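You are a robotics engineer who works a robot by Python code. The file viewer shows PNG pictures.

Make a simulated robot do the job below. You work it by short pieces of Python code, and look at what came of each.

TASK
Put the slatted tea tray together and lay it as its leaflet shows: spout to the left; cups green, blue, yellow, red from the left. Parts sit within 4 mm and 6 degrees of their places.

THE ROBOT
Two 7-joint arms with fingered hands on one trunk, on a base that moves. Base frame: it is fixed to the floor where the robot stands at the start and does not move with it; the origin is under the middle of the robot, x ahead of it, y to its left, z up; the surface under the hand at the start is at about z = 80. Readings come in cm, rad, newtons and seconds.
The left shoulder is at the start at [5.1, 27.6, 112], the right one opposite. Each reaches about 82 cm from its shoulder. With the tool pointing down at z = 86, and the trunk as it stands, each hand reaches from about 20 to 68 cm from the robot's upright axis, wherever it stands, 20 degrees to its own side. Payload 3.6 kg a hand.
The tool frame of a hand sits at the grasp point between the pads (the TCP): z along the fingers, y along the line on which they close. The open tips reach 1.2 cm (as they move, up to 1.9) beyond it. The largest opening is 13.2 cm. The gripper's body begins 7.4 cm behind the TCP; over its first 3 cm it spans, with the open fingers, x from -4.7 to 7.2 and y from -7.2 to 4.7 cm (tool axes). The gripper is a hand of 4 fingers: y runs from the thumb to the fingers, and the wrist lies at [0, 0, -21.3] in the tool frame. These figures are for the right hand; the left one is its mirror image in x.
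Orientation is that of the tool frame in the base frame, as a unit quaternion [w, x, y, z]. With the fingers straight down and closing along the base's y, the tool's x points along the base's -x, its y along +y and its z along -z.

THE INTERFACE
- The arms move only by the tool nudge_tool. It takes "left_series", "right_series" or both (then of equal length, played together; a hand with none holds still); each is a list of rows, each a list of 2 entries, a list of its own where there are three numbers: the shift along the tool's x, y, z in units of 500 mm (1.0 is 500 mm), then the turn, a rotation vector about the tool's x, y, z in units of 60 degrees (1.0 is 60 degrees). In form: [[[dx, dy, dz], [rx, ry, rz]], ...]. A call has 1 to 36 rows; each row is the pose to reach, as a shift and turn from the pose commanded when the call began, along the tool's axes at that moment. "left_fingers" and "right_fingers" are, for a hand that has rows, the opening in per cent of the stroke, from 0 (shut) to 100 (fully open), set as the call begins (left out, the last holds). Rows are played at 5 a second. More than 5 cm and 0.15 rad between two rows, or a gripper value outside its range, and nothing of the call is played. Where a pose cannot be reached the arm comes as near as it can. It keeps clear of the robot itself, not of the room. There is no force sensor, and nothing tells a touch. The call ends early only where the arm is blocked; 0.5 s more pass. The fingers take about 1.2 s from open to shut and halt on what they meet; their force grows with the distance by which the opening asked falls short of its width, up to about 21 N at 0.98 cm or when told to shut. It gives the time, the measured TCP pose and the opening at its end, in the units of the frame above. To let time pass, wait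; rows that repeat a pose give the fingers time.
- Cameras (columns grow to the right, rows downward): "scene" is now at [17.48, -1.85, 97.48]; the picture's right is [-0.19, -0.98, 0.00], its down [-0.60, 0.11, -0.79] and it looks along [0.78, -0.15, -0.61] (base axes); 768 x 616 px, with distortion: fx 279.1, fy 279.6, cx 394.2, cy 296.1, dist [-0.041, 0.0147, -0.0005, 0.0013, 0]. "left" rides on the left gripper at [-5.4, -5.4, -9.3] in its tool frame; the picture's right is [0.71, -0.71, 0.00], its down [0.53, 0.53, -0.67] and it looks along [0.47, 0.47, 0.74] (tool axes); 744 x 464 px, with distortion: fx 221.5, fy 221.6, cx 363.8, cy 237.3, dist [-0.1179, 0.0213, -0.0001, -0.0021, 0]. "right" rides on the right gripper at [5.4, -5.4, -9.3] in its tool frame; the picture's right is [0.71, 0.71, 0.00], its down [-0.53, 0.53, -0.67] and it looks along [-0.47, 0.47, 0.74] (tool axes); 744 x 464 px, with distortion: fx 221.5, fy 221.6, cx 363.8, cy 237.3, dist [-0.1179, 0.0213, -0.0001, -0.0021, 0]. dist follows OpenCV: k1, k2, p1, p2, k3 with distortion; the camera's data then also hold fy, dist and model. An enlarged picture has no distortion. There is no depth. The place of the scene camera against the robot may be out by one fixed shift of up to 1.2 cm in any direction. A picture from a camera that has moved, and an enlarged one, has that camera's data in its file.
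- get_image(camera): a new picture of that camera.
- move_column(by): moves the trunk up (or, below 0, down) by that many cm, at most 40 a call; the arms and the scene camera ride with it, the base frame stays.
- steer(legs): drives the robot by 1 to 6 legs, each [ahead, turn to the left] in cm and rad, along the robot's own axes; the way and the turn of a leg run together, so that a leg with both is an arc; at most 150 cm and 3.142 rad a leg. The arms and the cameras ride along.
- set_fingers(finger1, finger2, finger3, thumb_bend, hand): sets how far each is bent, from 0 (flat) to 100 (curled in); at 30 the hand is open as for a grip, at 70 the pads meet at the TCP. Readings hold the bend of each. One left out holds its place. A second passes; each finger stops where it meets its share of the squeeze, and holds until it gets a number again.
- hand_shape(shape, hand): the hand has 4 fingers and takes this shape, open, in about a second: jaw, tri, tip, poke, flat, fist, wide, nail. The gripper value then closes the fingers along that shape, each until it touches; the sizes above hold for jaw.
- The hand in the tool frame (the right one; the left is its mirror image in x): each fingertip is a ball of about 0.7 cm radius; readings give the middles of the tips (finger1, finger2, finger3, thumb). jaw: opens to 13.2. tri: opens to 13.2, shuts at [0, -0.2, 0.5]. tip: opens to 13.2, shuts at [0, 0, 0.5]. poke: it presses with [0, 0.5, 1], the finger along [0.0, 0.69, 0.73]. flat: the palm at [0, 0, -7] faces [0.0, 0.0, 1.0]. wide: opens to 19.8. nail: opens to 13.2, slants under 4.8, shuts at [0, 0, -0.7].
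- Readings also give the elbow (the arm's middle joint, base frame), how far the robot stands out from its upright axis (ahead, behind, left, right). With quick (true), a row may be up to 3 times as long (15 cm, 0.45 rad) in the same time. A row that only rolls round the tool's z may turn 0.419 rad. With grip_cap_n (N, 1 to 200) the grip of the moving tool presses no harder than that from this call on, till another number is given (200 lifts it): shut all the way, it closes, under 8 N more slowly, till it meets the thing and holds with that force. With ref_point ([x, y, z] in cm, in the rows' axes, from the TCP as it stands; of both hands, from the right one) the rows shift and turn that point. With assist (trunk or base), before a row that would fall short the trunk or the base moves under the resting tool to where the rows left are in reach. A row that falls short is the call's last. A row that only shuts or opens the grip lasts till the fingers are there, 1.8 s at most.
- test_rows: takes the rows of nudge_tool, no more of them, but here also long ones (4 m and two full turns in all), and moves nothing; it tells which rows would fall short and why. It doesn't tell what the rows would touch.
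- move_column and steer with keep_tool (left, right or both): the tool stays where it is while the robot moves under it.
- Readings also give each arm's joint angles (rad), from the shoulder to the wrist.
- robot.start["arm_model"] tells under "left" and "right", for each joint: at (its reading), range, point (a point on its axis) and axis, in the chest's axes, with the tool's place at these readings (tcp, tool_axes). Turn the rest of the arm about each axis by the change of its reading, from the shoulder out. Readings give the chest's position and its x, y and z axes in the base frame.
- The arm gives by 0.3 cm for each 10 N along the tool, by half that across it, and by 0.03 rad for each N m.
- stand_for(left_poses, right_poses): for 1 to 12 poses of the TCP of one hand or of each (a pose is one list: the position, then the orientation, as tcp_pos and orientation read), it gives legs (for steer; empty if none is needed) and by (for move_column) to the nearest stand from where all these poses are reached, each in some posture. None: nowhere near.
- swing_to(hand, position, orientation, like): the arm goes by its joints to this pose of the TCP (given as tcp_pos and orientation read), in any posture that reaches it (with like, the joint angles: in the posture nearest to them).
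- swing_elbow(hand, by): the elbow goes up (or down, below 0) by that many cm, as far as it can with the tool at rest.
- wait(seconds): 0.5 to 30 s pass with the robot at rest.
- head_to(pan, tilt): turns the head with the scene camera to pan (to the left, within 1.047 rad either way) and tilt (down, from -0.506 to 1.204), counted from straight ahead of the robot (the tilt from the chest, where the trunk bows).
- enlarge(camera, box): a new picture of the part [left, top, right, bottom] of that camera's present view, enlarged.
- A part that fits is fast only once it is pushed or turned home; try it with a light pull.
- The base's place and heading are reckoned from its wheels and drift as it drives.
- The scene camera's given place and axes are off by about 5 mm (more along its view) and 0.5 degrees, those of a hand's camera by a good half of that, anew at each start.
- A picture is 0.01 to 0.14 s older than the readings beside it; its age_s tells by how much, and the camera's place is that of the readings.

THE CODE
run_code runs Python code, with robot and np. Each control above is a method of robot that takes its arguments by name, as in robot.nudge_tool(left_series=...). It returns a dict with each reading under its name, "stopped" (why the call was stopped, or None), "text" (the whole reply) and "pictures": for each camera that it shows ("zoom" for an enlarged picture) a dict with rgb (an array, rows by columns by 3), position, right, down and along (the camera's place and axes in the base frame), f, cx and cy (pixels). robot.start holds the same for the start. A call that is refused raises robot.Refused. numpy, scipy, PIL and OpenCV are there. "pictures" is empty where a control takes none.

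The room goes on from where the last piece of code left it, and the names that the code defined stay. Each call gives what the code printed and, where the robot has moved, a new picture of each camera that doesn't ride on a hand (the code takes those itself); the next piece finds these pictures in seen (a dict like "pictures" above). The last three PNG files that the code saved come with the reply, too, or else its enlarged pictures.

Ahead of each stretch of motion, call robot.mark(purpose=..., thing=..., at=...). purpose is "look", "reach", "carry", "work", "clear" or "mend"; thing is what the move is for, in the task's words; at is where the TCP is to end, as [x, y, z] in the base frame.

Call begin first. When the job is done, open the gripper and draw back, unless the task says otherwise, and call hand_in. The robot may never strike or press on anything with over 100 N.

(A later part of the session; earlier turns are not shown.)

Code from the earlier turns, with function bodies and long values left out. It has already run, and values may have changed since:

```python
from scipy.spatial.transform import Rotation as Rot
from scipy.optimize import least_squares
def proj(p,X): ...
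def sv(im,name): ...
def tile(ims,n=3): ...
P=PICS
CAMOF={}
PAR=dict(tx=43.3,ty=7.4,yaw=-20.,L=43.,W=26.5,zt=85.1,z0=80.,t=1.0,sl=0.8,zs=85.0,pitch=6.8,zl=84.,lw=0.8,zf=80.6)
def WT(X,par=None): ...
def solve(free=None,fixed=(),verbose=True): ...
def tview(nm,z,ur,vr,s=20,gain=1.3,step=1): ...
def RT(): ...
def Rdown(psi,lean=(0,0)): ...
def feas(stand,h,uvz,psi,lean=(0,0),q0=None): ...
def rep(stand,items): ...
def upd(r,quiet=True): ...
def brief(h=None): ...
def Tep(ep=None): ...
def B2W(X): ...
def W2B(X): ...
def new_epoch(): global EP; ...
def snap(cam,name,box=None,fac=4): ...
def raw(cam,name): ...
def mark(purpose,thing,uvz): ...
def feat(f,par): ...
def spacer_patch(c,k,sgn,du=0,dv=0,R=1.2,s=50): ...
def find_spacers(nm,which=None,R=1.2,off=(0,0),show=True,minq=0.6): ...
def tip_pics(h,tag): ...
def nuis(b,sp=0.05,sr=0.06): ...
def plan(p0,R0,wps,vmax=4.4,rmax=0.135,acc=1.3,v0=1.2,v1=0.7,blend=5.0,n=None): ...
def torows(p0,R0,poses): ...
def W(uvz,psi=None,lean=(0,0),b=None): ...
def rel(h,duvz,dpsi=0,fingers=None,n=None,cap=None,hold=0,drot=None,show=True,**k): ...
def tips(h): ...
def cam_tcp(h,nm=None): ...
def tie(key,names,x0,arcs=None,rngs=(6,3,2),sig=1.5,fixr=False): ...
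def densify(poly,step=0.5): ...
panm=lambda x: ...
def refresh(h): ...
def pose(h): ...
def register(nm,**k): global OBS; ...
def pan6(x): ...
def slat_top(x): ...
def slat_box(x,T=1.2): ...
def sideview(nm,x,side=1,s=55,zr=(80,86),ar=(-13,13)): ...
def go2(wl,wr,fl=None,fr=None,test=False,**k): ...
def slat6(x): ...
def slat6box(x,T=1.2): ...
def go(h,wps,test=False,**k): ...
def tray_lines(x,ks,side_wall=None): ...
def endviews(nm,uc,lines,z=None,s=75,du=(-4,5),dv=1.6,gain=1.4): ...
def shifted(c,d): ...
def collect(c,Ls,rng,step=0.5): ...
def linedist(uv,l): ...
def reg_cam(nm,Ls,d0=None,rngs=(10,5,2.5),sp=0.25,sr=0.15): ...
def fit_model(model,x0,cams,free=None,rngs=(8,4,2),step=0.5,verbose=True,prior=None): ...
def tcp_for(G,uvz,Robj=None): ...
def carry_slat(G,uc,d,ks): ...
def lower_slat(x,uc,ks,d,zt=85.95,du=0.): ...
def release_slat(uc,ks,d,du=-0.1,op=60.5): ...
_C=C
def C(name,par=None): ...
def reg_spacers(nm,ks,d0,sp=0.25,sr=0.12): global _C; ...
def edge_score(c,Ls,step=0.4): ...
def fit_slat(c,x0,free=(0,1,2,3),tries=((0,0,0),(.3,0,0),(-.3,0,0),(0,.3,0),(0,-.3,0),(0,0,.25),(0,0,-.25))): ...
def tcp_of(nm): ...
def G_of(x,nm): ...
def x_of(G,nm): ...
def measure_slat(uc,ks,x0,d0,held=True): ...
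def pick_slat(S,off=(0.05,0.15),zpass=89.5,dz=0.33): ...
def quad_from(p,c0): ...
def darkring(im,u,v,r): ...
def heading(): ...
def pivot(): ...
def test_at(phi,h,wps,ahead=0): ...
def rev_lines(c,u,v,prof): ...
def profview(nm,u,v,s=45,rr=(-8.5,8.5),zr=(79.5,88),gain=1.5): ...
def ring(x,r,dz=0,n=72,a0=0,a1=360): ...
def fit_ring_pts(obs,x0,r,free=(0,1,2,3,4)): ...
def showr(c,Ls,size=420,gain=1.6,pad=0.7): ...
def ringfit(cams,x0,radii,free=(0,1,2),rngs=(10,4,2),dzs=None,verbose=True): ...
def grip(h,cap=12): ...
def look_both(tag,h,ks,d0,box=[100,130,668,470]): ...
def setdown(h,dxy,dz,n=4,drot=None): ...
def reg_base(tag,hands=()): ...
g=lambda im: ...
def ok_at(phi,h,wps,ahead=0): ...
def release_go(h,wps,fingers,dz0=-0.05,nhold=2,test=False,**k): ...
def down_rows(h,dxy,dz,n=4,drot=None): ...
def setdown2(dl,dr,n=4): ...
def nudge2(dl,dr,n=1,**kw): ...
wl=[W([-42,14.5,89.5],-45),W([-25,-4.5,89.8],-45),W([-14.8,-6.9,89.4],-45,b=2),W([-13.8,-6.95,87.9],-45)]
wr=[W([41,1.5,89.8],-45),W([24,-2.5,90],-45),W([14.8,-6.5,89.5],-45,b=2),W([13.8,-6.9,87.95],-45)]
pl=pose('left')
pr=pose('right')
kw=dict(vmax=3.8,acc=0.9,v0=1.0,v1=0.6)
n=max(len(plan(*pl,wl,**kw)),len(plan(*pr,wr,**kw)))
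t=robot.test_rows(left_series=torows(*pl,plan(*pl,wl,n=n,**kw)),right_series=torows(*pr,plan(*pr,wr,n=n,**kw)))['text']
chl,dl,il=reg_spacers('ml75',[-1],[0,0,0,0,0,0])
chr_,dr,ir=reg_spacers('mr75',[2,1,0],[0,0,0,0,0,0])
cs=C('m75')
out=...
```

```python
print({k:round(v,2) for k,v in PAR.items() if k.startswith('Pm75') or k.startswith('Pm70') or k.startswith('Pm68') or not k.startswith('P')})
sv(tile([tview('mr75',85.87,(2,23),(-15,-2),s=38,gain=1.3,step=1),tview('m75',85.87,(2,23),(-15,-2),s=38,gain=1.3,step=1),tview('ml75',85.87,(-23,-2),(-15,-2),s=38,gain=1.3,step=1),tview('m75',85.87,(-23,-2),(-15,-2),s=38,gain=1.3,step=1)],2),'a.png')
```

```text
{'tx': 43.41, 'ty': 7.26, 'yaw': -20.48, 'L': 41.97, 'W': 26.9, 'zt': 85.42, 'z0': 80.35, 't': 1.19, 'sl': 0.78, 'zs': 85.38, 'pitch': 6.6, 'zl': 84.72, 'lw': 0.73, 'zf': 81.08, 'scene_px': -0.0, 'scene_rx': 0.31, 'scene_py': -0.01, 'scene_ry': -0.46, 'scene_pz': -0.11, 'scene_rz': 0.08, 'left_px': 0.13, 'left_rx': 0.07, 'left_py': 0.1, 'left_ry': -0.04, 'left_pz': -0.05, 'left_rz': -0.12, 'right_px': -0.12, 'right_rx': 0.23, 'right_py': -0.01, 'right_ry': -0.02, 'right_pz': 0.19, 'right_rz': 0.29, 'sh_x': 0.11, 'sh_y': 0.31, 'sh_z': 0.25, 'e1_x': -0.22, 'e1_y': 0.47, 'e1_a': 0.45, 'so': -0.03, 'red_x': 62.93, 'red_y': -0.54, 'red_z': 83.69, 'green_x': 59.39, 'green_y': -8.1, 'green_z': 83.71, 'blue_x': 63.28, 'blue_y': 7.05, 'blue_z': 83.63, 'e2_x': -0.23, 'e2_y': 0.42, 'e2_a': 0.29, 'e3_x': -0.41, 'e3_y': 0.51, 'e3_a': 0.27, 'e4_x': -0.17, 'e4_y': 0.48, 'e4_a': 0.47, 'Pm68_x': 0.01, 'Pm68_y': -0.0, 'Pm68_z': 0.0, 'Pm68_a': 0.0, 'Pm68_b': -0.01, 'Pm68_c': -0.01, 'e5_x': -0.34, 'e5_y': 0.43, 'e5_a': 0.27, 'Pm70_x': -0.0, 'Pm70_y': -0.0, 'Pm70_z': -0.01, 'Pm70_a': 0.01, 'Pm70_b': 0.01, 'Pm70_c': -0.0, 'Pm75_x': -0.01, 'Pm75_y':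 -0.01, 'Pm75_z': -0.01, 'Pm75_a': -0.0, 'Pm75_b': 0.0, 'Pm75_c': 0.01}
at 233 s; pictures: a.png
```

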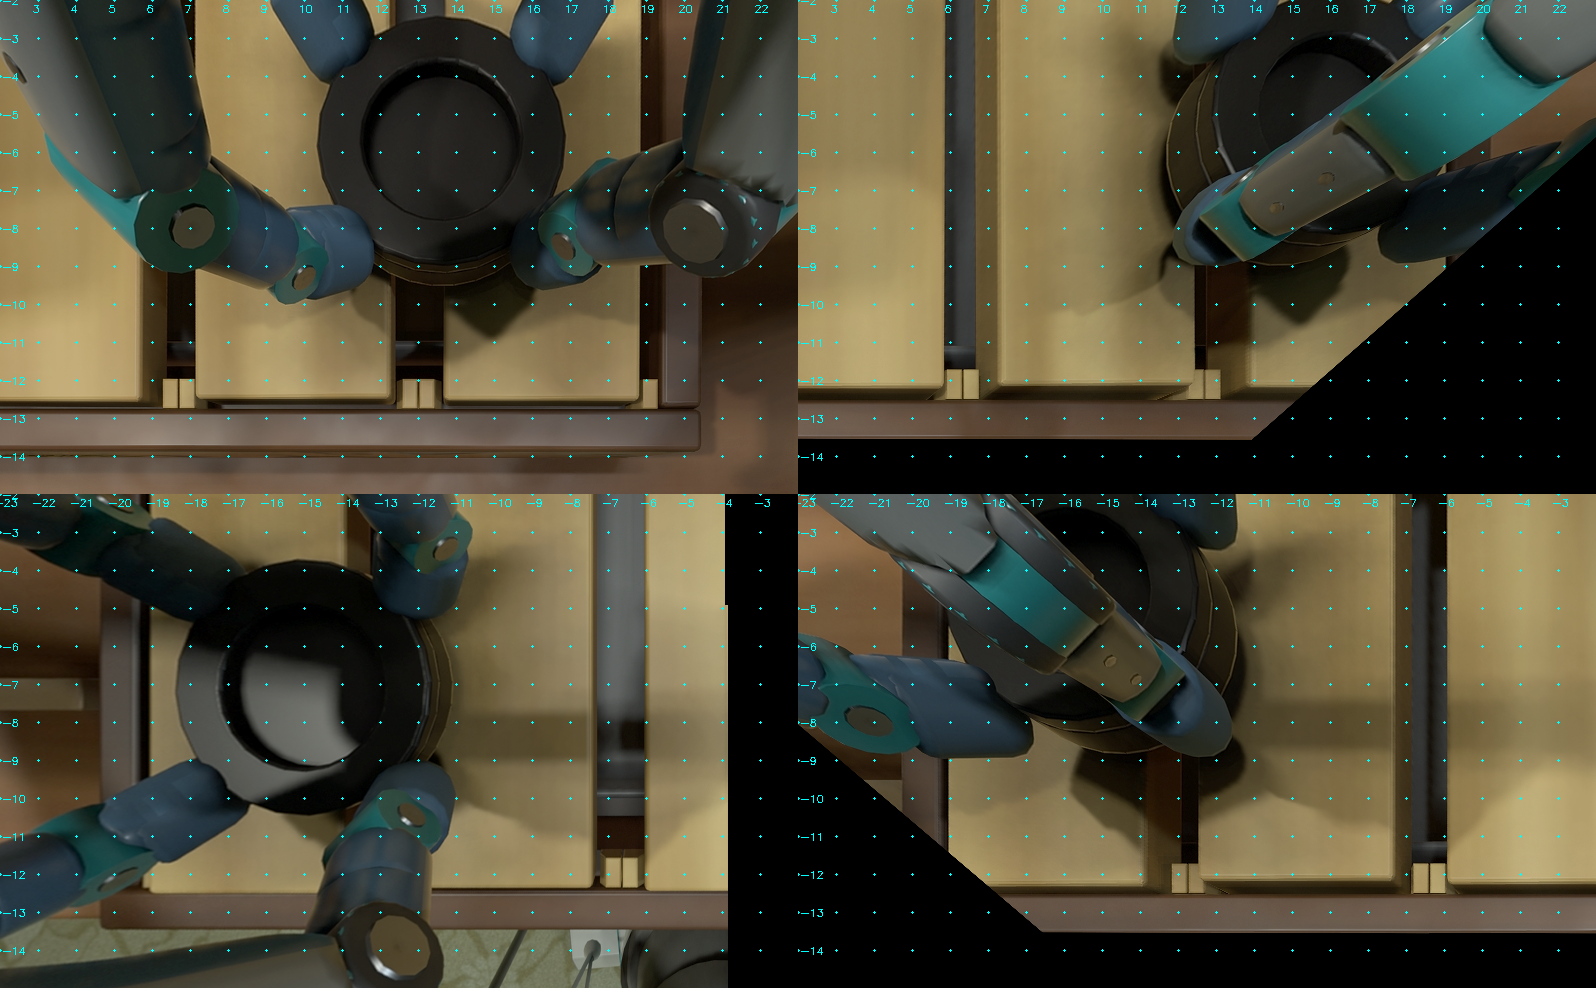

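```python
chr_,dr,ir=reg_spacers('mr75',[2,1],[0.22,0.42,0,0,0,0])
out=[]
for h,ch,d in (('left',chl,dl),('right',chr_,dr)):
    p=WT(pose(h)[0]); x0=[p[0]+d[0],p[1]+d[1]-0.13,p[2]+d[2]-0.25,0,0,0]
    xa=ringfit([ch],x0,[2.75,1.78],free=(0,1,2),rngs=(8,4,2,1.5))
    xb=ringfit([ch,cs],xa,[2.75,1.78],free=(0,1,2),rngs=(16,10,6,3,1.5))
    xc=fit_model(lambda x:[ring(x,2.75),ring(x,1.78),ring(x,2.75,-0.9)],xb,[cs],free=(0,1),rngs=(10,6,3,1.5),step=0.2)
    out+=[showr(ch,[ring(xb,2.75),ring(xb,1.78)],480,gain=2),showr(cs,[ring(xb,2.75),ring(xb,1.78),ring(xb,2.75,-0.9)],480,gain=2.2),showr(cs,[ring(xc,2.75),ring(xc,1.78),ring(xc,2.75,-0.9)],480,gain=2.2)]
sv(tile(out,3),'a.png'); sv(tile(ir,6),'b.png')
```

```text
mr75 camera offset [ 0.23  0.38  0.01 -0.02  0.    0.03] marks 6 res 0.9
[-13.61  -6.9   87.66   0.     0.     0.  ] inl 51/63
[-13.34  -6.86  87.91   0.     0.     0.  ] inl 79/102
[-13.27  -6.87  87.91   0.     0.     0.  ] inl 46/55
[13.84 -6.7  87.63  0.    0.    0.  ] inl 83/91
[13.84 -6.69 87.62  0.    0.    0.  ] inl 118/139
[13.81 -6.71 87.62  0.    0.    0.  ] inl 73/85
at 233 s; pictures: a.png, b.png
```

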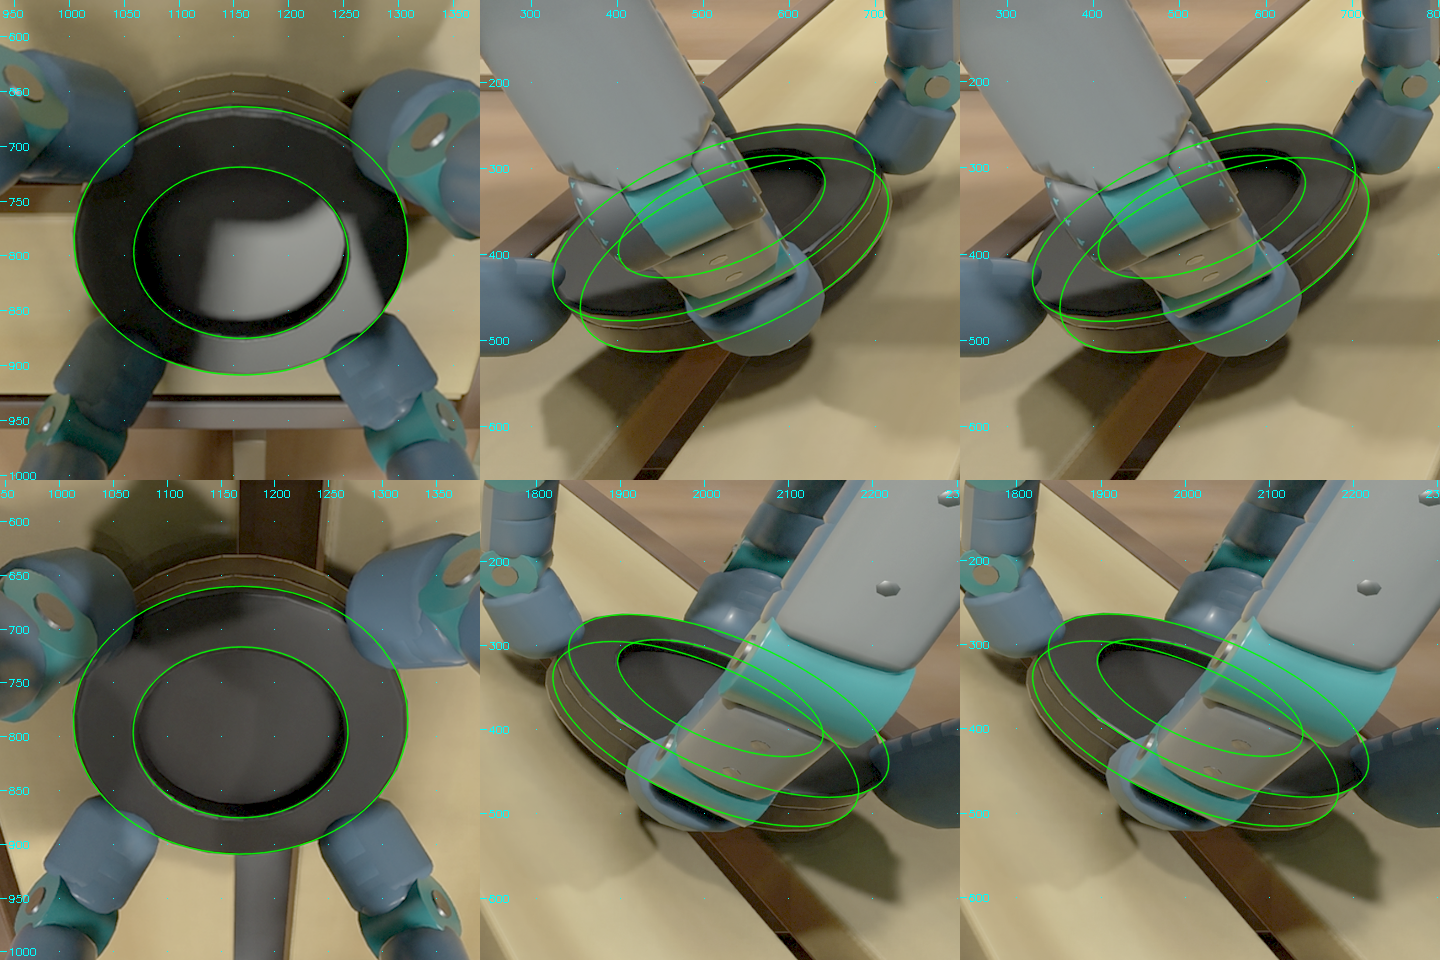

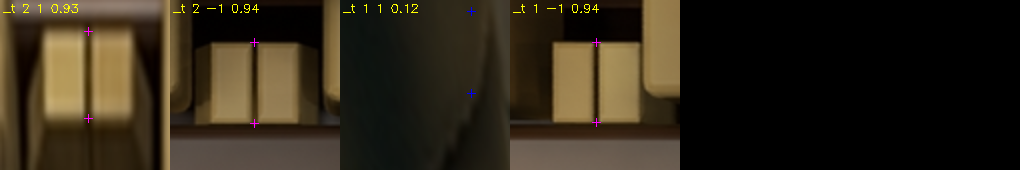

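```python
DR=dr.copy(); DL=dl.copy()
setdown2(np.array([-0.46,-0.16,-1.2]),np.array([-0.03,-0.33,-0.88]),n=4)
def meas_round(tag,hs,z_guess,radii=(2.75,1.78),ks={'left':[-1],'right':[2,1]},box=[0,230,768,500]):
    m='m'+tag; snap('scene',m,box,3); o,i=register(m,which=[(k,-1) for k in range(-2,3)],minq=0.8); solve(free=['P%s_%s'%(m,k) for k in 'xyzabc'],verbose=False)
    cs=C(m); out=[]; res={}
    for h in hs:
        n='m'+h[0]+tag; snap(h,n,[40,0,700,330],3); ch,d,ims=reg_spacers(n,ks[h],DL if h=='left' else DR)
        p=WT(pose(h)[0]); x0=[p[0]+d[0],p[1]+d[1]-0.13,p[2]+d[2]+z_guess,0,0,0]
        xa=ringfit([ch],x0,list(radii),free=(0,1),rngs=(10,6,3,1.5))
        xb=ringfit([ch,cs],xa,list(radii),free=(0,1,2),rngs=(10,6,3,1.5))
        L=[ring(xb,r) for r in radii]
        out+=[showr(ch,L,520,gain=2),showr(cs,L,520,gain=2.2)]; res[h]=(xb,d,ch,cs)
    sv(tile(out,2),'a.png'); return res
res=meas_round('76',['left','right'],-0.25)
```

```text
miss [-0.08  0.07  0.1 ] [0.12 0.   0.2 ]
t 234.2 base [10.22, 19.31, -0.271] chest z 110.21
  left uvz [-14.12  -7.17  87.14] psi -44.88 lean [-0.28 -0.19] w 5.23 elbow [-43.  -6. 112.] q [1.491, 0.789, -1.389, 2.314, -1.653, 1.442, -0.618]
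  right uvz [13.68 -7.15 87.26] psi -44.95 lean [ 0.18 -0.11] w 5.17 elbow [ 42.  -1. 105.] q [1.164, 0.871, -1.093, 2.48, 1.424, -1.707, 1.098]
ml76 camera offset [ 0.09  0.27 -0.09  0.01 -0.    0.  ] marks 2 res 0.1
[-13.91  -6.91  86.8    0.     0.     0.  ] inl 54/72
[-13.85  -6.89  86.9    0.     0.     0.  ] inl 92/116
mr76 camera offset [ 0.06  0.26 -0.08  0.   -0.    0.01] marks 6 res 0.2
[13.73 -7.03 86.93  0.    0.    0.  ] inl 65/79
[13.76 -7.1  86.98  0.    0.    0.  ] inl 105/132
at 234 s; pictures: scene, a.png
```

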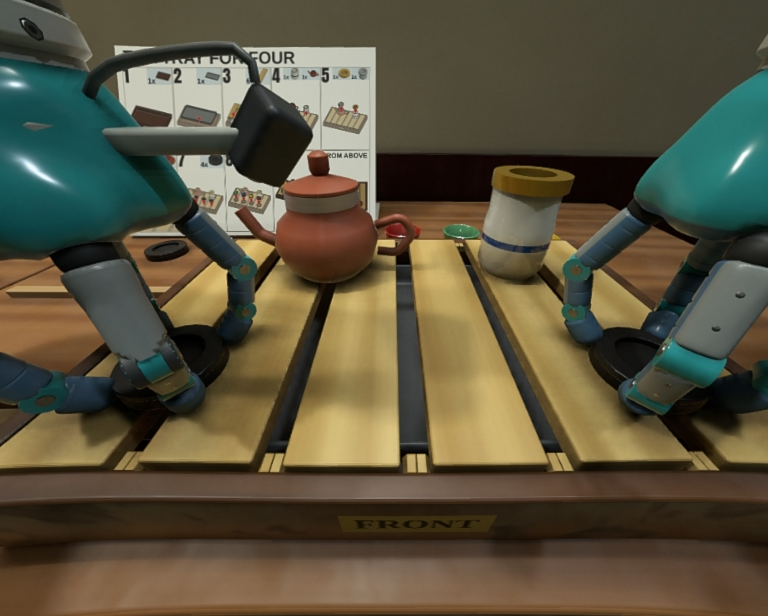

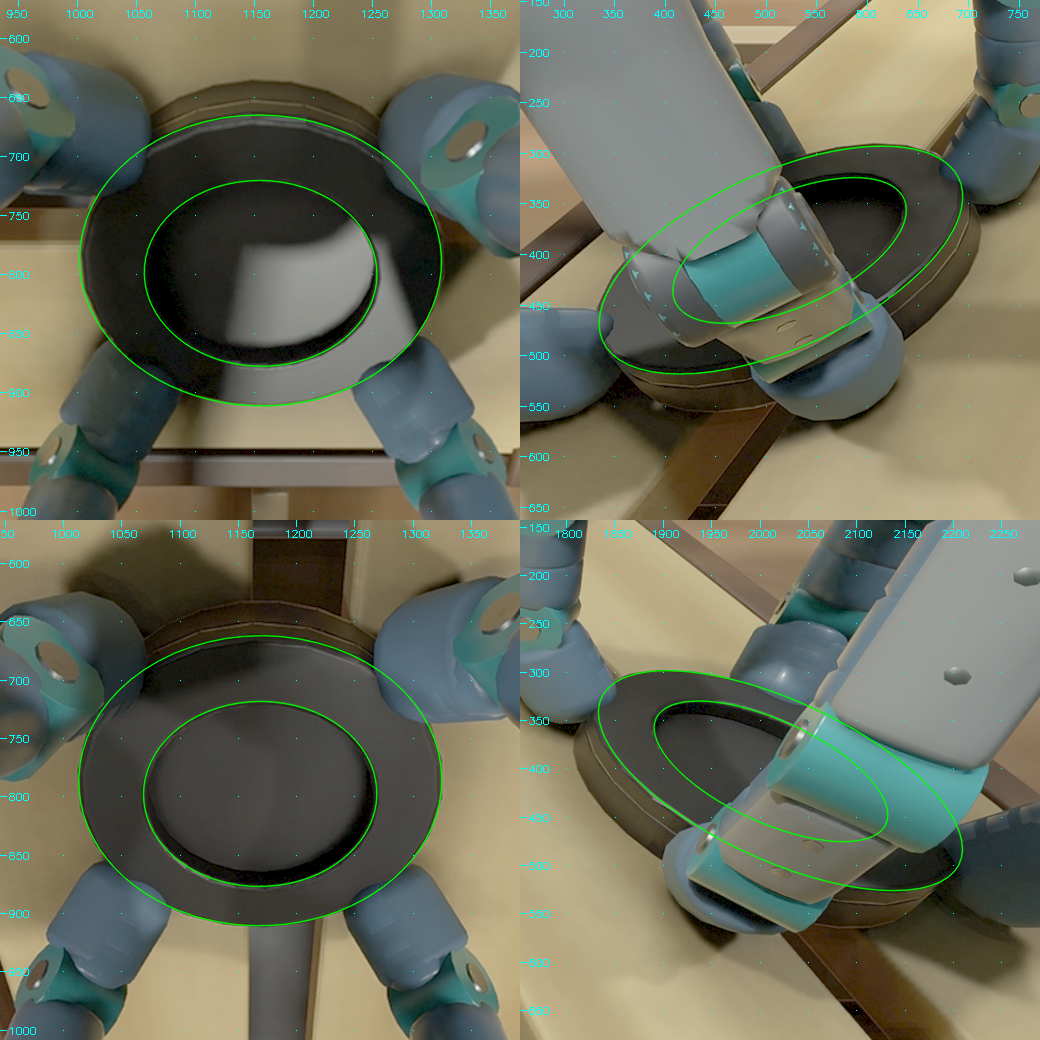

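```python
def series(h,wps,nhold=0,dz0=0,n=None,d0=(0,0),**k):
    p0,R0=pose(h); p1=p0+RT()@np.array([d0[0],d0[1],dz0])
    poses=[(p1,R0)]*nhold+plan(p1,R0,wps,n=None if n is None else n-nhold,**k); return torows(p0,R0,poses),poses[-1][0]
def both(L,R,test=False,cap=None):
    """L,R: dict(wps=,fingers=,nhold=,dz0=, plan options)"""
    def mk(h,D,n=None): return series(h,n=n,**{a:b for a,b in D.items() if a!='fingers'})
    n=max(len(mk('left',L)[0]),len(mk('right',R)[0])); (a,pa),(b,pb)=mk('left',L,n),mk('right',R,n)
    t=robot.test_rows(left_series=a,right_series=b)['text']; ok='short' not in t
    if test or not ok: print(n,'rows',[l for l in t.split('\n') if 'fingertips' not in l])
    if test: return ok
    if not ok: raise RuntimeError('not in reach')
    kw={}
    if L.get('fingers') is not None: kw['left_fingers']=float(L['fingers'])
    if R.get('fingers') is not None: kw['right_fingers']=float(R['fingers'])
    if cap: kw['grip_cap_n']=cap
    r=robot.nudge_tool(left_series=a,right_series=b,**kw); upd(r)
    print(n,'rows; stopped',r['stopped'],'miss',np.round(RT().T@(pose('left')[0]-pa),2),np.round(RT().T@(pose('right')[0]-pb),2)); brief()
pl=WT(pose('left')[0]); pr=WT(pose('right')[0])
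LA=dict(wps=[W([pl[0],pl[1],90.3],-45,b=2),W([-25,-3,90.5],-45),W([-35,17,89],-45),W([-35.55,20.15,84],-45)],fingers=55,nhold=2,dz0=-0.06,v0=0.8)
for psi in [45,30,-45]:
    RA=dict(wps=[W([pr[0],pr[1],90.0],-45,b=2),W([23.5,-1,90.5]),W([23.5,12,92]),W([19.4,17.8,90.5],psi,b=2),W([19.3,17.9,87.3],psi)],fingers=35.5,nhold=2,dz0=-0.1,v0=0.8)
    print(psi); both(LA,RA,test=True)
```

```text
45
18 rows ['every row is in reach']
30
17 rows ['every row is in reach']
-45
15 rows ['every row is in reach']
at 234 s; pictures: scene
```

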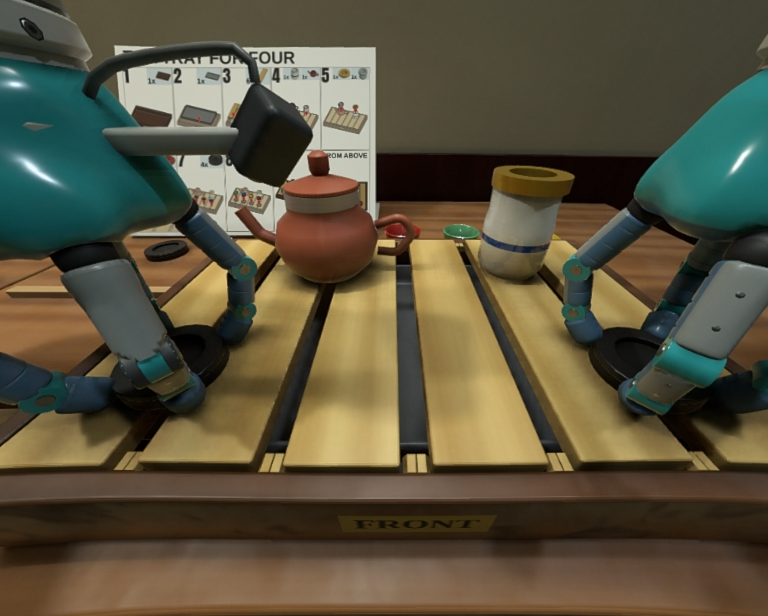

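```python
psi=45
RA=dict(wps=[W([pr[0],pr[1],90.0],-45,b=2),W([23.5,-1,90.5]),W([23.5,12,92]),W([19.4,17.8,90.5],psi,b=2),W([19.3,17.9,87.3],psi)],fingers=35.5,nhold=2,dz0=-0.1,v0=0.8)
mark('clear','coasters',[-35.55,20.15,84])
both(LA,RA)
def scene_reg(tag,box=[0,230,768,500],fac=3):
    m='m'+tag; snap('scene',m,box,fac); o,i=register(m,which=[(k,-1) for k in range(-2,3)],minq=0.8); solve(free=['P%s_%s'%(m,k) for k in 'xyzabc'],verbose=False); return C(m)
cs=scene_reg('77'); out=[]
for u in (-13.8,13.8):
    x=fit_model(lambda x:[ring(x,2.75),ring(x,1.78),ring(x,2.75,x[5],a0=200 if u>0 else 250,a1=290 if u>0 else 340)],[u,-7.03,86.85,0,0,-0.95],[cs],free=(0,1,5),rngs=(10,6,3,1.5),step=0.2)
    x2=ringfit([cs],x[:3],[2.75,1.78],free=(0,1,2),rngs=(3,1.5))
    out.append(showr(cs,[ring(x,2.75),ring(x,1.78),ring(x,2.75,x[5])],520,gain=2.2))
snap('left','ml77',[200,40,540,340],4); snap('right','mr77',[200,40,540,340],4)
xl=ringfit(['ml77'],[-35.6,20.15,81.13,0,0,0],[2.75,1.78],free=(0,1),rngs=(14,6,3,1.5))
xr=ringfit(['mr77'],[19.3,17.9,83.7,0,0,0],[2.58],free=(0,1),rngs=(20,10,5,2))
out+=[showr(C('ml77'),[ring(xl,2.75),ring(xl,1.78)],520,pad=0.9),showr(C('mr77'),[ring(xr,2.58)],520,pad=0.9)]
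sv(tile(out,2),'a.png')
```

```text
18 rows; stopped None miss [ 0.09 -0.02 -0.4 ] [ 0.17 -0.05 -0.22]
t 238.2 base [10.22, 19.31, -0.271] chest z 109.81
  left uvz [-35.46  20.13  83.6 ] psi -45.01 lean [0.19 0.43] w 7.16 elbow [-45.  -7. 110.] q [1.388, 0.838, -1.361, 1.1, -1.531, 1.412, -1.913]
  right uvz [19.47 17.85 87.08] psi 45.04 lean [-0.22  0.25] w 6.98 elbow [ 42.  -1. 107.] q [1.236, 0.887, -1.037, 1.559, 1.433, -1.641, -1.379]
[-13.93  -6.8   86.85   0.     0.    -1.11] inl 103/120
[-13.89  -6.84  86.89   0.     0.     0.  ] inl 75/89
[13.86 -6.99 86.85  0.    0.   -1.08] inl 69/84
[13.66 -7.12 87.02  0.    0.    0.  ] inl 68/72
[-35.55  20.    81.13   0.     0.     0.  ] inl 54/74
[19.6  18.11 83.7   0.    0.    0.  ] inl 42/53
at 238 s; pictures: scene, a.png
```

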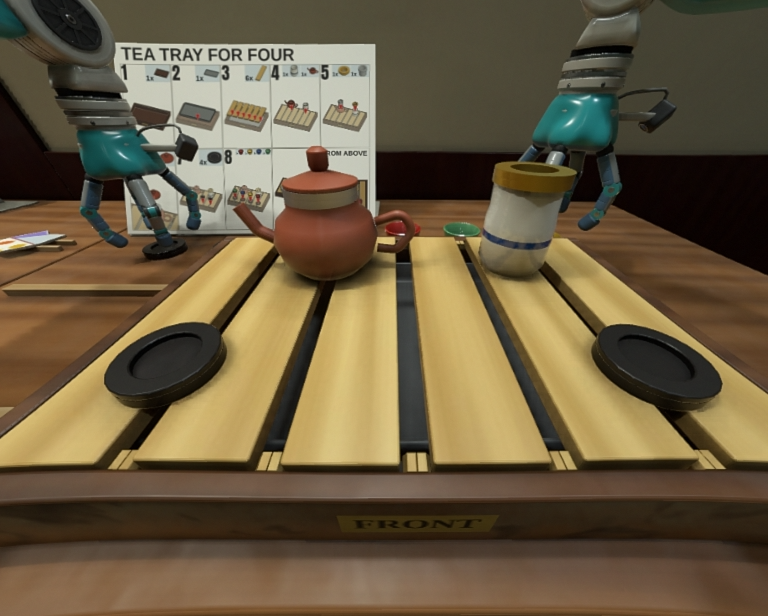

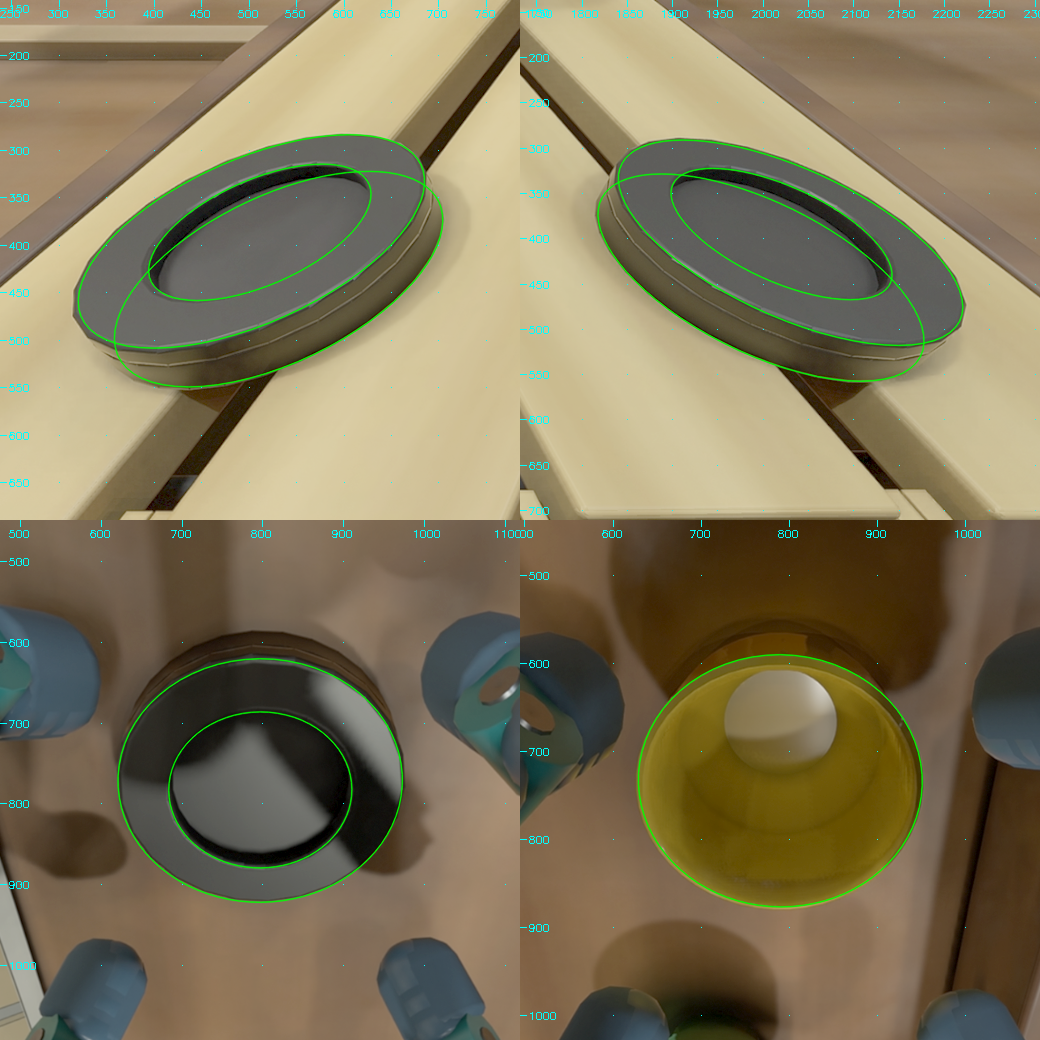

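```python
def level(h,psi):
    p0,R0=pose(h); return np.degrees(RT().T@Rot.from_matrix(Rdown(psi)@R0.T).as_rotvec())
def pick_coaster(tag,uv,z=81.2):
    p=WT(pose('left')[0]); mark('reach','coaster',[uv[0],uv[1],81.35])
    setdown('left',[uv[0]-p[0],uv[1]-p[1]],z-p[2],n=4,drot=level('left',-45))
    p=WT(pose('left')[0])
    if p[2]>81.45: print('too high'); return
    rel('left',[0,0,0],fingers=36,n=1,cap=12); tips('left')
    snap('left','ml'+tag,[200,60,540,330],4); snap('scene','m'+tag+'y',[100,200,240,290],6)
    p=WT(pose('left')[0]); x=ringfit(['ml'+tag],[p[0],p[1],81.15,0,0,0],[2.75,1.78],free=(0,1),rngs=(10,6,3,1.5)); print(np.round(x[:3]-p,2))
    sv(tile([g(P['ml'+tag]['rgb'])[::2,::2],g(P['m'+tag+'y']['rgb'])],2),'a.png')
pick_coaster('78',(-35.6,20.05))
```

```text
miss [-0.03 -0.01  0.17]
t 239.3 base [10.22, 19.31, -0.271] chest z 109.82
  left uvz [-35.63  20.04  81.37] psi -44.88 lean [-0.13 -0.08] w 7.16 elbow [-45.  -7. 109.] q [1.349, 0.827, -1.367, 1.093, -1.546, 1.363, -1.918]
1 rows; miss [ 0.02  0.13 -0.09]
t 240.6 base [10.22, 19.31, -0.271] chest z 109.81
  left uvz [-35.61  20.18  81.28] psi -44.90 lean [-0.16 -0.11] w 5.1 elbow [-45.  -7. 109.] q [1.349, 0.829, -1.367, 1.093, -1.546, 1.363, -1.918]
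  tips [[-3.2, 0.05, 0.48], [-0.01, 3.35, 0.51], [3.24, 0.0, 0.47], [0.04, -2.97, 0.52]] bend [55.0, 54.0, 55.0, 55.0]
[-35.77  20.12  81.15   0.     0.     0.  ] inl 61/71
[-0.16 -0.05 -0.13]
at 241 s; pictures: scene, a.png
```

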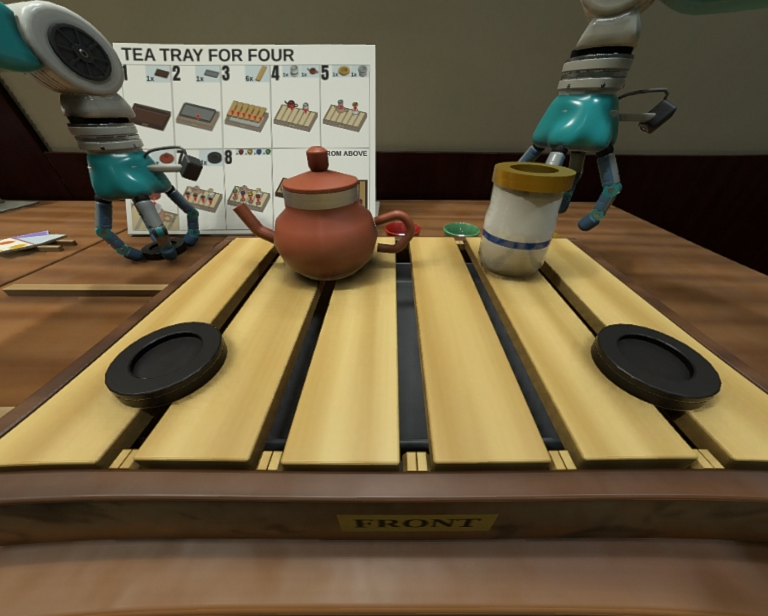

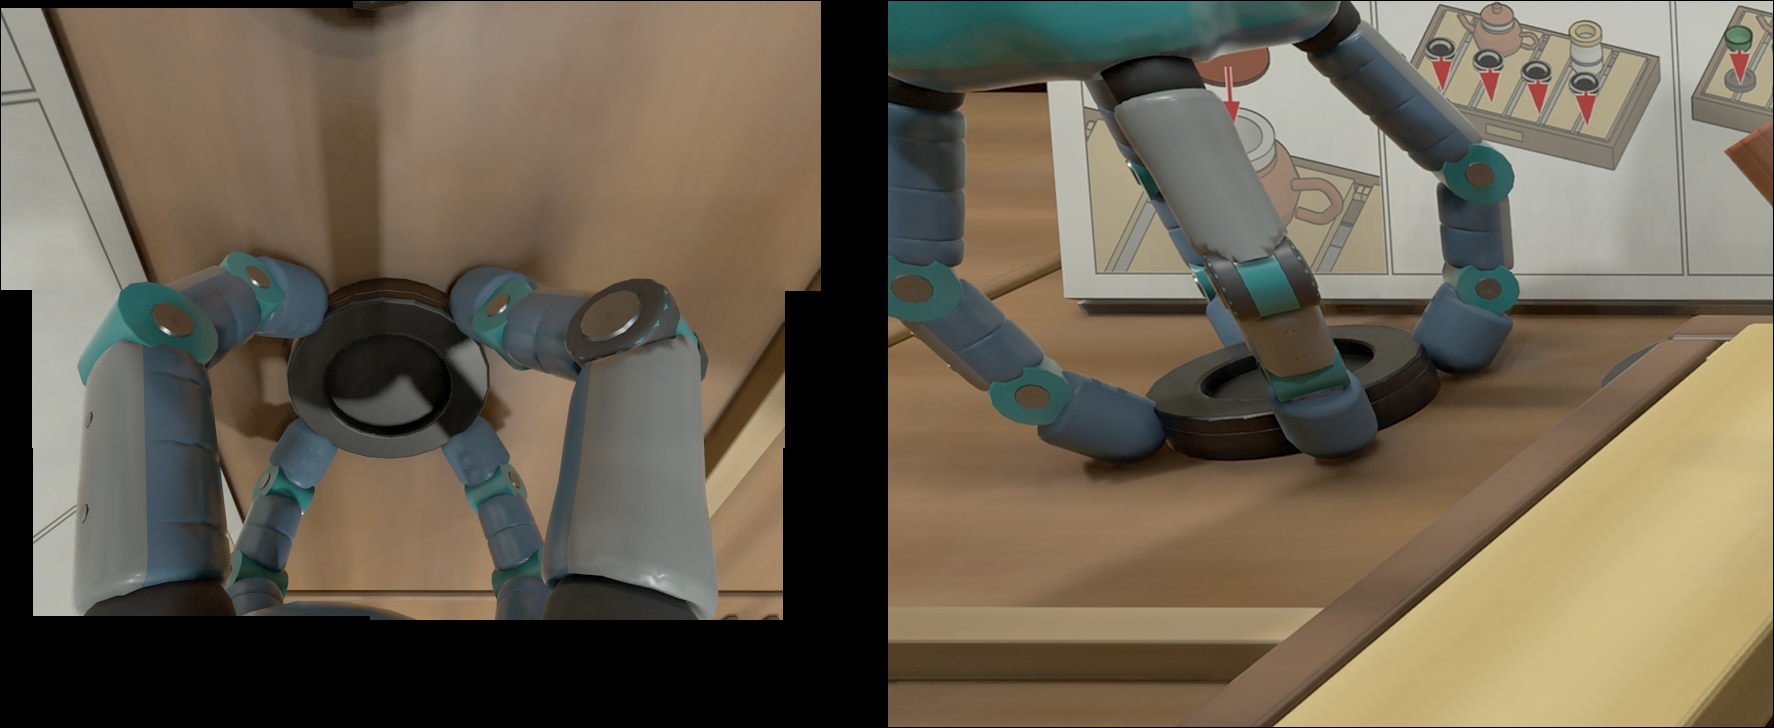

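```python
mark('carry','coaster',[4.6,-7.25,87.1])
go('left',[W([-35.5,19.8,86],-45,b=2.5),W([-33,13,90.3],-45),W([-23,-4.8,90.6],-45),W([-11,-7.4,90.6],-45),W([3.7,-7.3,89.8],-45,b=2),W([4.5,-7.25,87.9],-45)],vmax=3.8,acc=0.9,v0=0.6,v1=0.6)
tips('left')
res=meas_round('79',['left'],-0.15,ks={'left':[1,2]})
```

```text
21 rows; miss [-0.11 -0.32 -0.01]
t 245.3 base [10.22, 19.31, -0.271] chest z 110.04
  left uvz [ 4.39 -7.57 87.89] psi -45.41 lean [-0.16 -0.19] w 5.02 elbow [-24.  -2. 112.] q [1.676, 0.192, -1.372, 1.829, -1.581, 1.464, -0.49]
  tips [[-3.2, 0.05, 0.48], [-0.01, 3.35, 0.51], [3.24, 0.0, 0.47], [0.03, -3.02, 0.57]] bend [55.0, 54.0, 55.0, 55.0]
ml79 camera offset [ 0.19  0.32 -0.02  0.01 -0.01 -0.01] marks 4 res 0.3
[ 4.55 -7.33 87.73  0.    0.    0.  ] inl 65/84
[ 4.52 -7.33 87.66  0.    0.    0.  ] inl 89/116
at 245 s; pictures: scene, a.png
```

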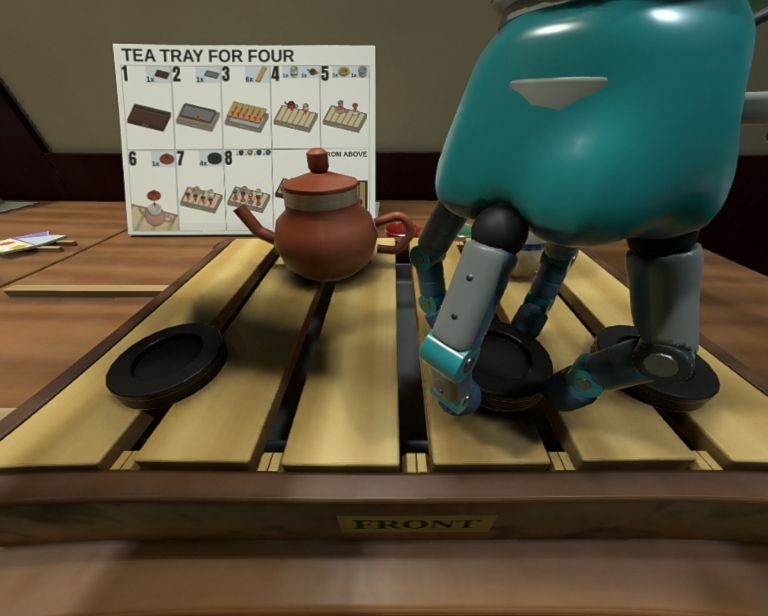

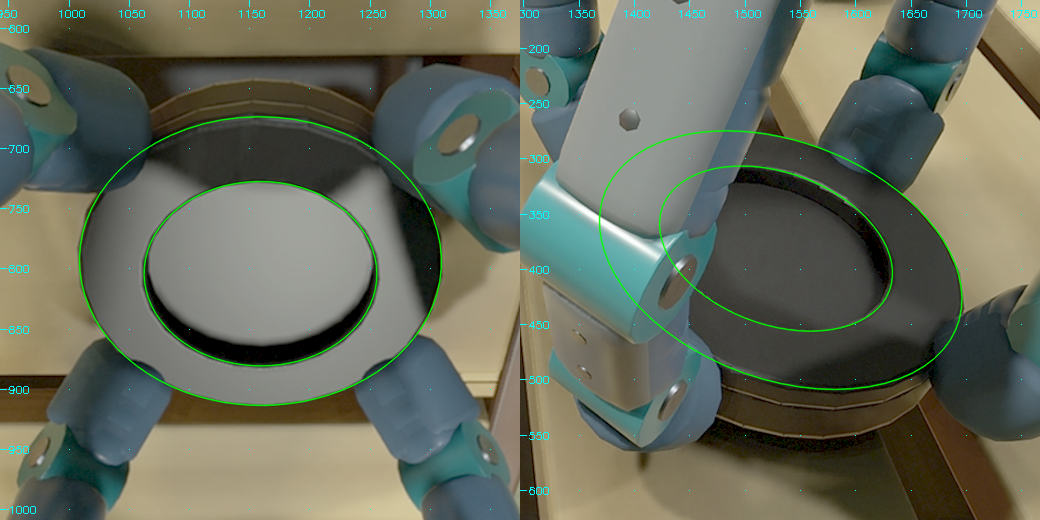

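```python
setdown('left',[0.07,0.27],-0.85,n=4)
res=meas_round('80',['left'],-0.15,ks={'left':[1,2]})
```

```text
miss [0.   0.13 0.25]
t 246.6 base [10.22, 19.31, -0.271] chest z 110.04
  left uvz [ 4.46 -7.17 87.29] psi -45.39 lean [-0.14 -0.15] w 5.07 elbow [-24.  -2. 112.] q [1.665, 0.188, -1.384, 1.813, -1.595, 1.454, -0.506]
ml80 camera offset [ 0.16  0.68  0.76  0.01 -0.   -0.01] marks 4 res 3.1
[ 4.54 -6.55 87.9   0.    0.    0.  ] inl 73/87
[ 4.48 -6.57 87.82  0.    0.    0.  ] inl 77/90
at 247 s; pictures: scene, a.png
```

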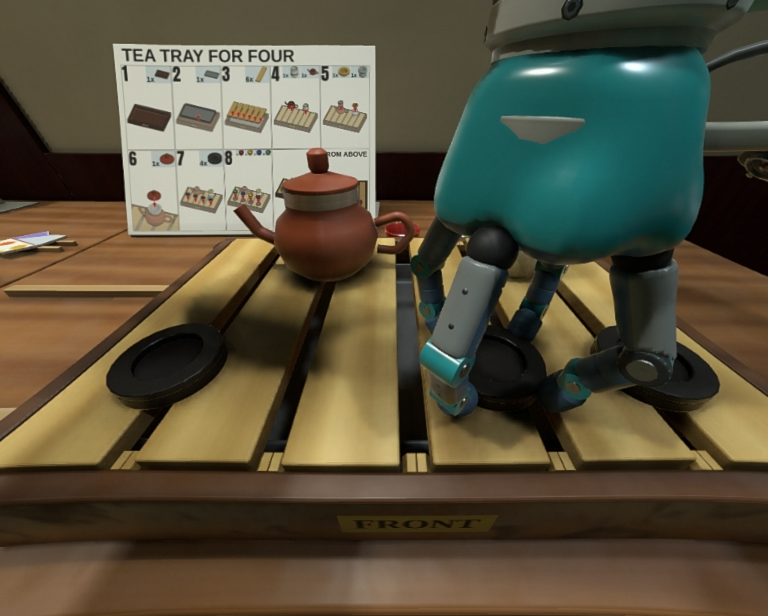

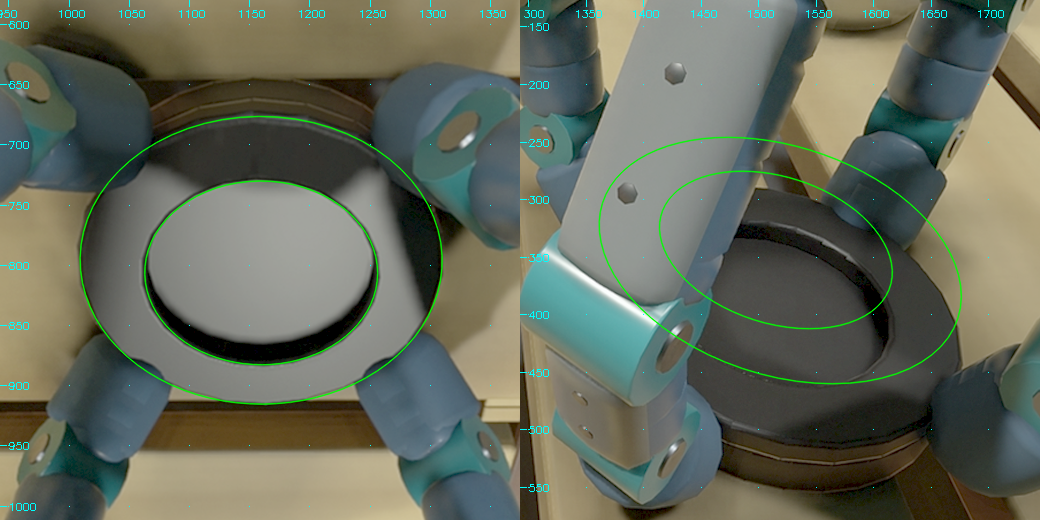

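```python
def reg_spacers(nm,ks,d0,sp=0.25,sr=0.12,sides=(-1,),minq=0.65):
    c0=C(nm); d=np.array(d0,float)*[1,1,1,0,0,0]; P['_t']=shifted(c0,d); CAMOF['_t']=None
    global _C
    keepC=_C; _C=lambda n,par=None:P['_t'] if n=='_t' else keepC(n,par)
    try: o,ims=find_spacers('_t',which=[(k,s) for k in ks for s in sides],R=0.95,minq=minq)
    finally: _C=keepC
    if not o: print(nm,'no marks'); return shifted(c0,d),d,ims
    def rs(y):
        c=shifted(c0,y); return np.concatenate([(proj(c,feat(f,PAR))-uv)/2 for n,f,uv,s in o]+[y[:2]/sp,[y[2]/0.1],y[3:]/sr])
    r=least_squares(rs,d,loss='soft_l1'); print(nm,'camera offset',np.round(r.x,2),'marks',len(o),'res',np.round(np.abs(r.fun[:-6]).max()*2,1))
    return shifted(c0,r.x),r.x,ims
ch,d,ims=reg_spacers('ml80',[1,2],[0.15,0.3,0,0,0,0]); cs=C('m80')
xa=ringfit([ch],[4.6,-6.95,87.1,0,0,0],[2.75,1.78],free=(0,1),rngs=(10,6,3,1.5))
xb=ringfit([ch,cs],xa,[2.75,1.78],free=(0,1,2),rngs=(10,6,3,1.5))
L=[ring(xb,2.75),ring(xb,1.78),ring(xb,2.75,-1.05)]
sv(tile([showr(ch,L,520,gain=2),showr(cs,L,520,gain=2.2)],2),'a.png')
```

```text
ml80 camera offset [ 0.16  0.68  0.73  0.    0.   -0.01] marks 4 res 3.2
[ 4.66 -6.94 87.1   0.    0.    0.  ] inl 27/33
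[ 4.56 -6.98 86.98  0.    0.    0.  ] inl 54/70
at 247 s; pictures: a.png
```

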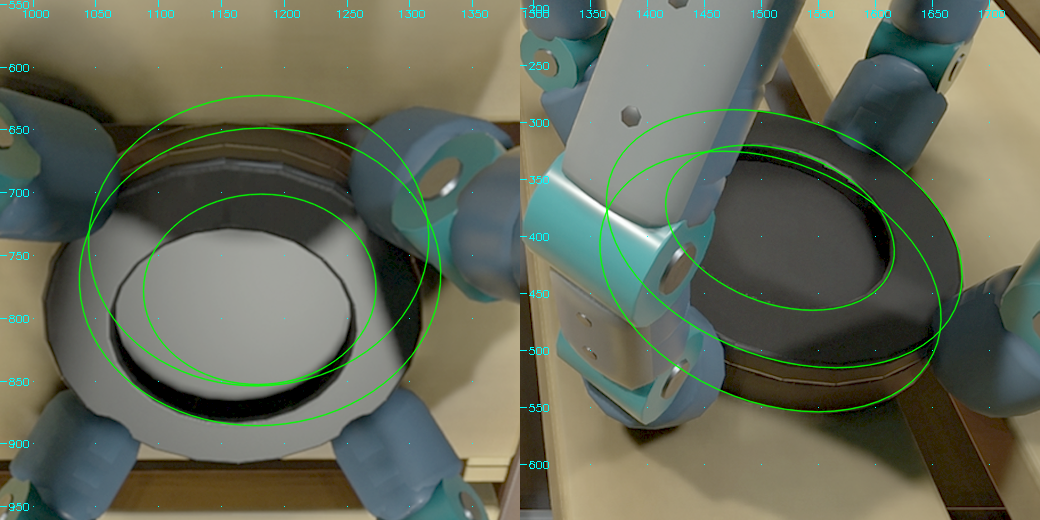

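```python
ch,d,ims2=reg_spacers('ml80',[2],[0.15,0.3,0,0,0,0])
xa=ringfit([ch],[4.6,-6.95,87.05,0,0,0],[2.75,1.78],free=(0,1),rngs=(10,6,3,1.5))
xb=ringfit([ch,cs],xa,[2.75,1.78],free=(0,1,2),rngs=(10,6,3,1.5))
L=[ring(xb,2.75),ring(xb,1.78),ring(xb,2.75,-1.05)]
sv(tile([showr(ch,L,520,gain=2),showr(cs,L,520,gain=2.2)]+ims+ims2,3),'a.png')
```

```text
ml80 camera offset [ 0.23  0.35 -0.02  0.01 -0.01  0.  ] marks 2 res 0.6
[ 4.56 -6.91 87.05  0.    0.    0.  ] inl 61/79
[ 4.52 -6.94 87.    0.    0.    0.  ] inl 93/117
at 247 s; pictures: a.png
```

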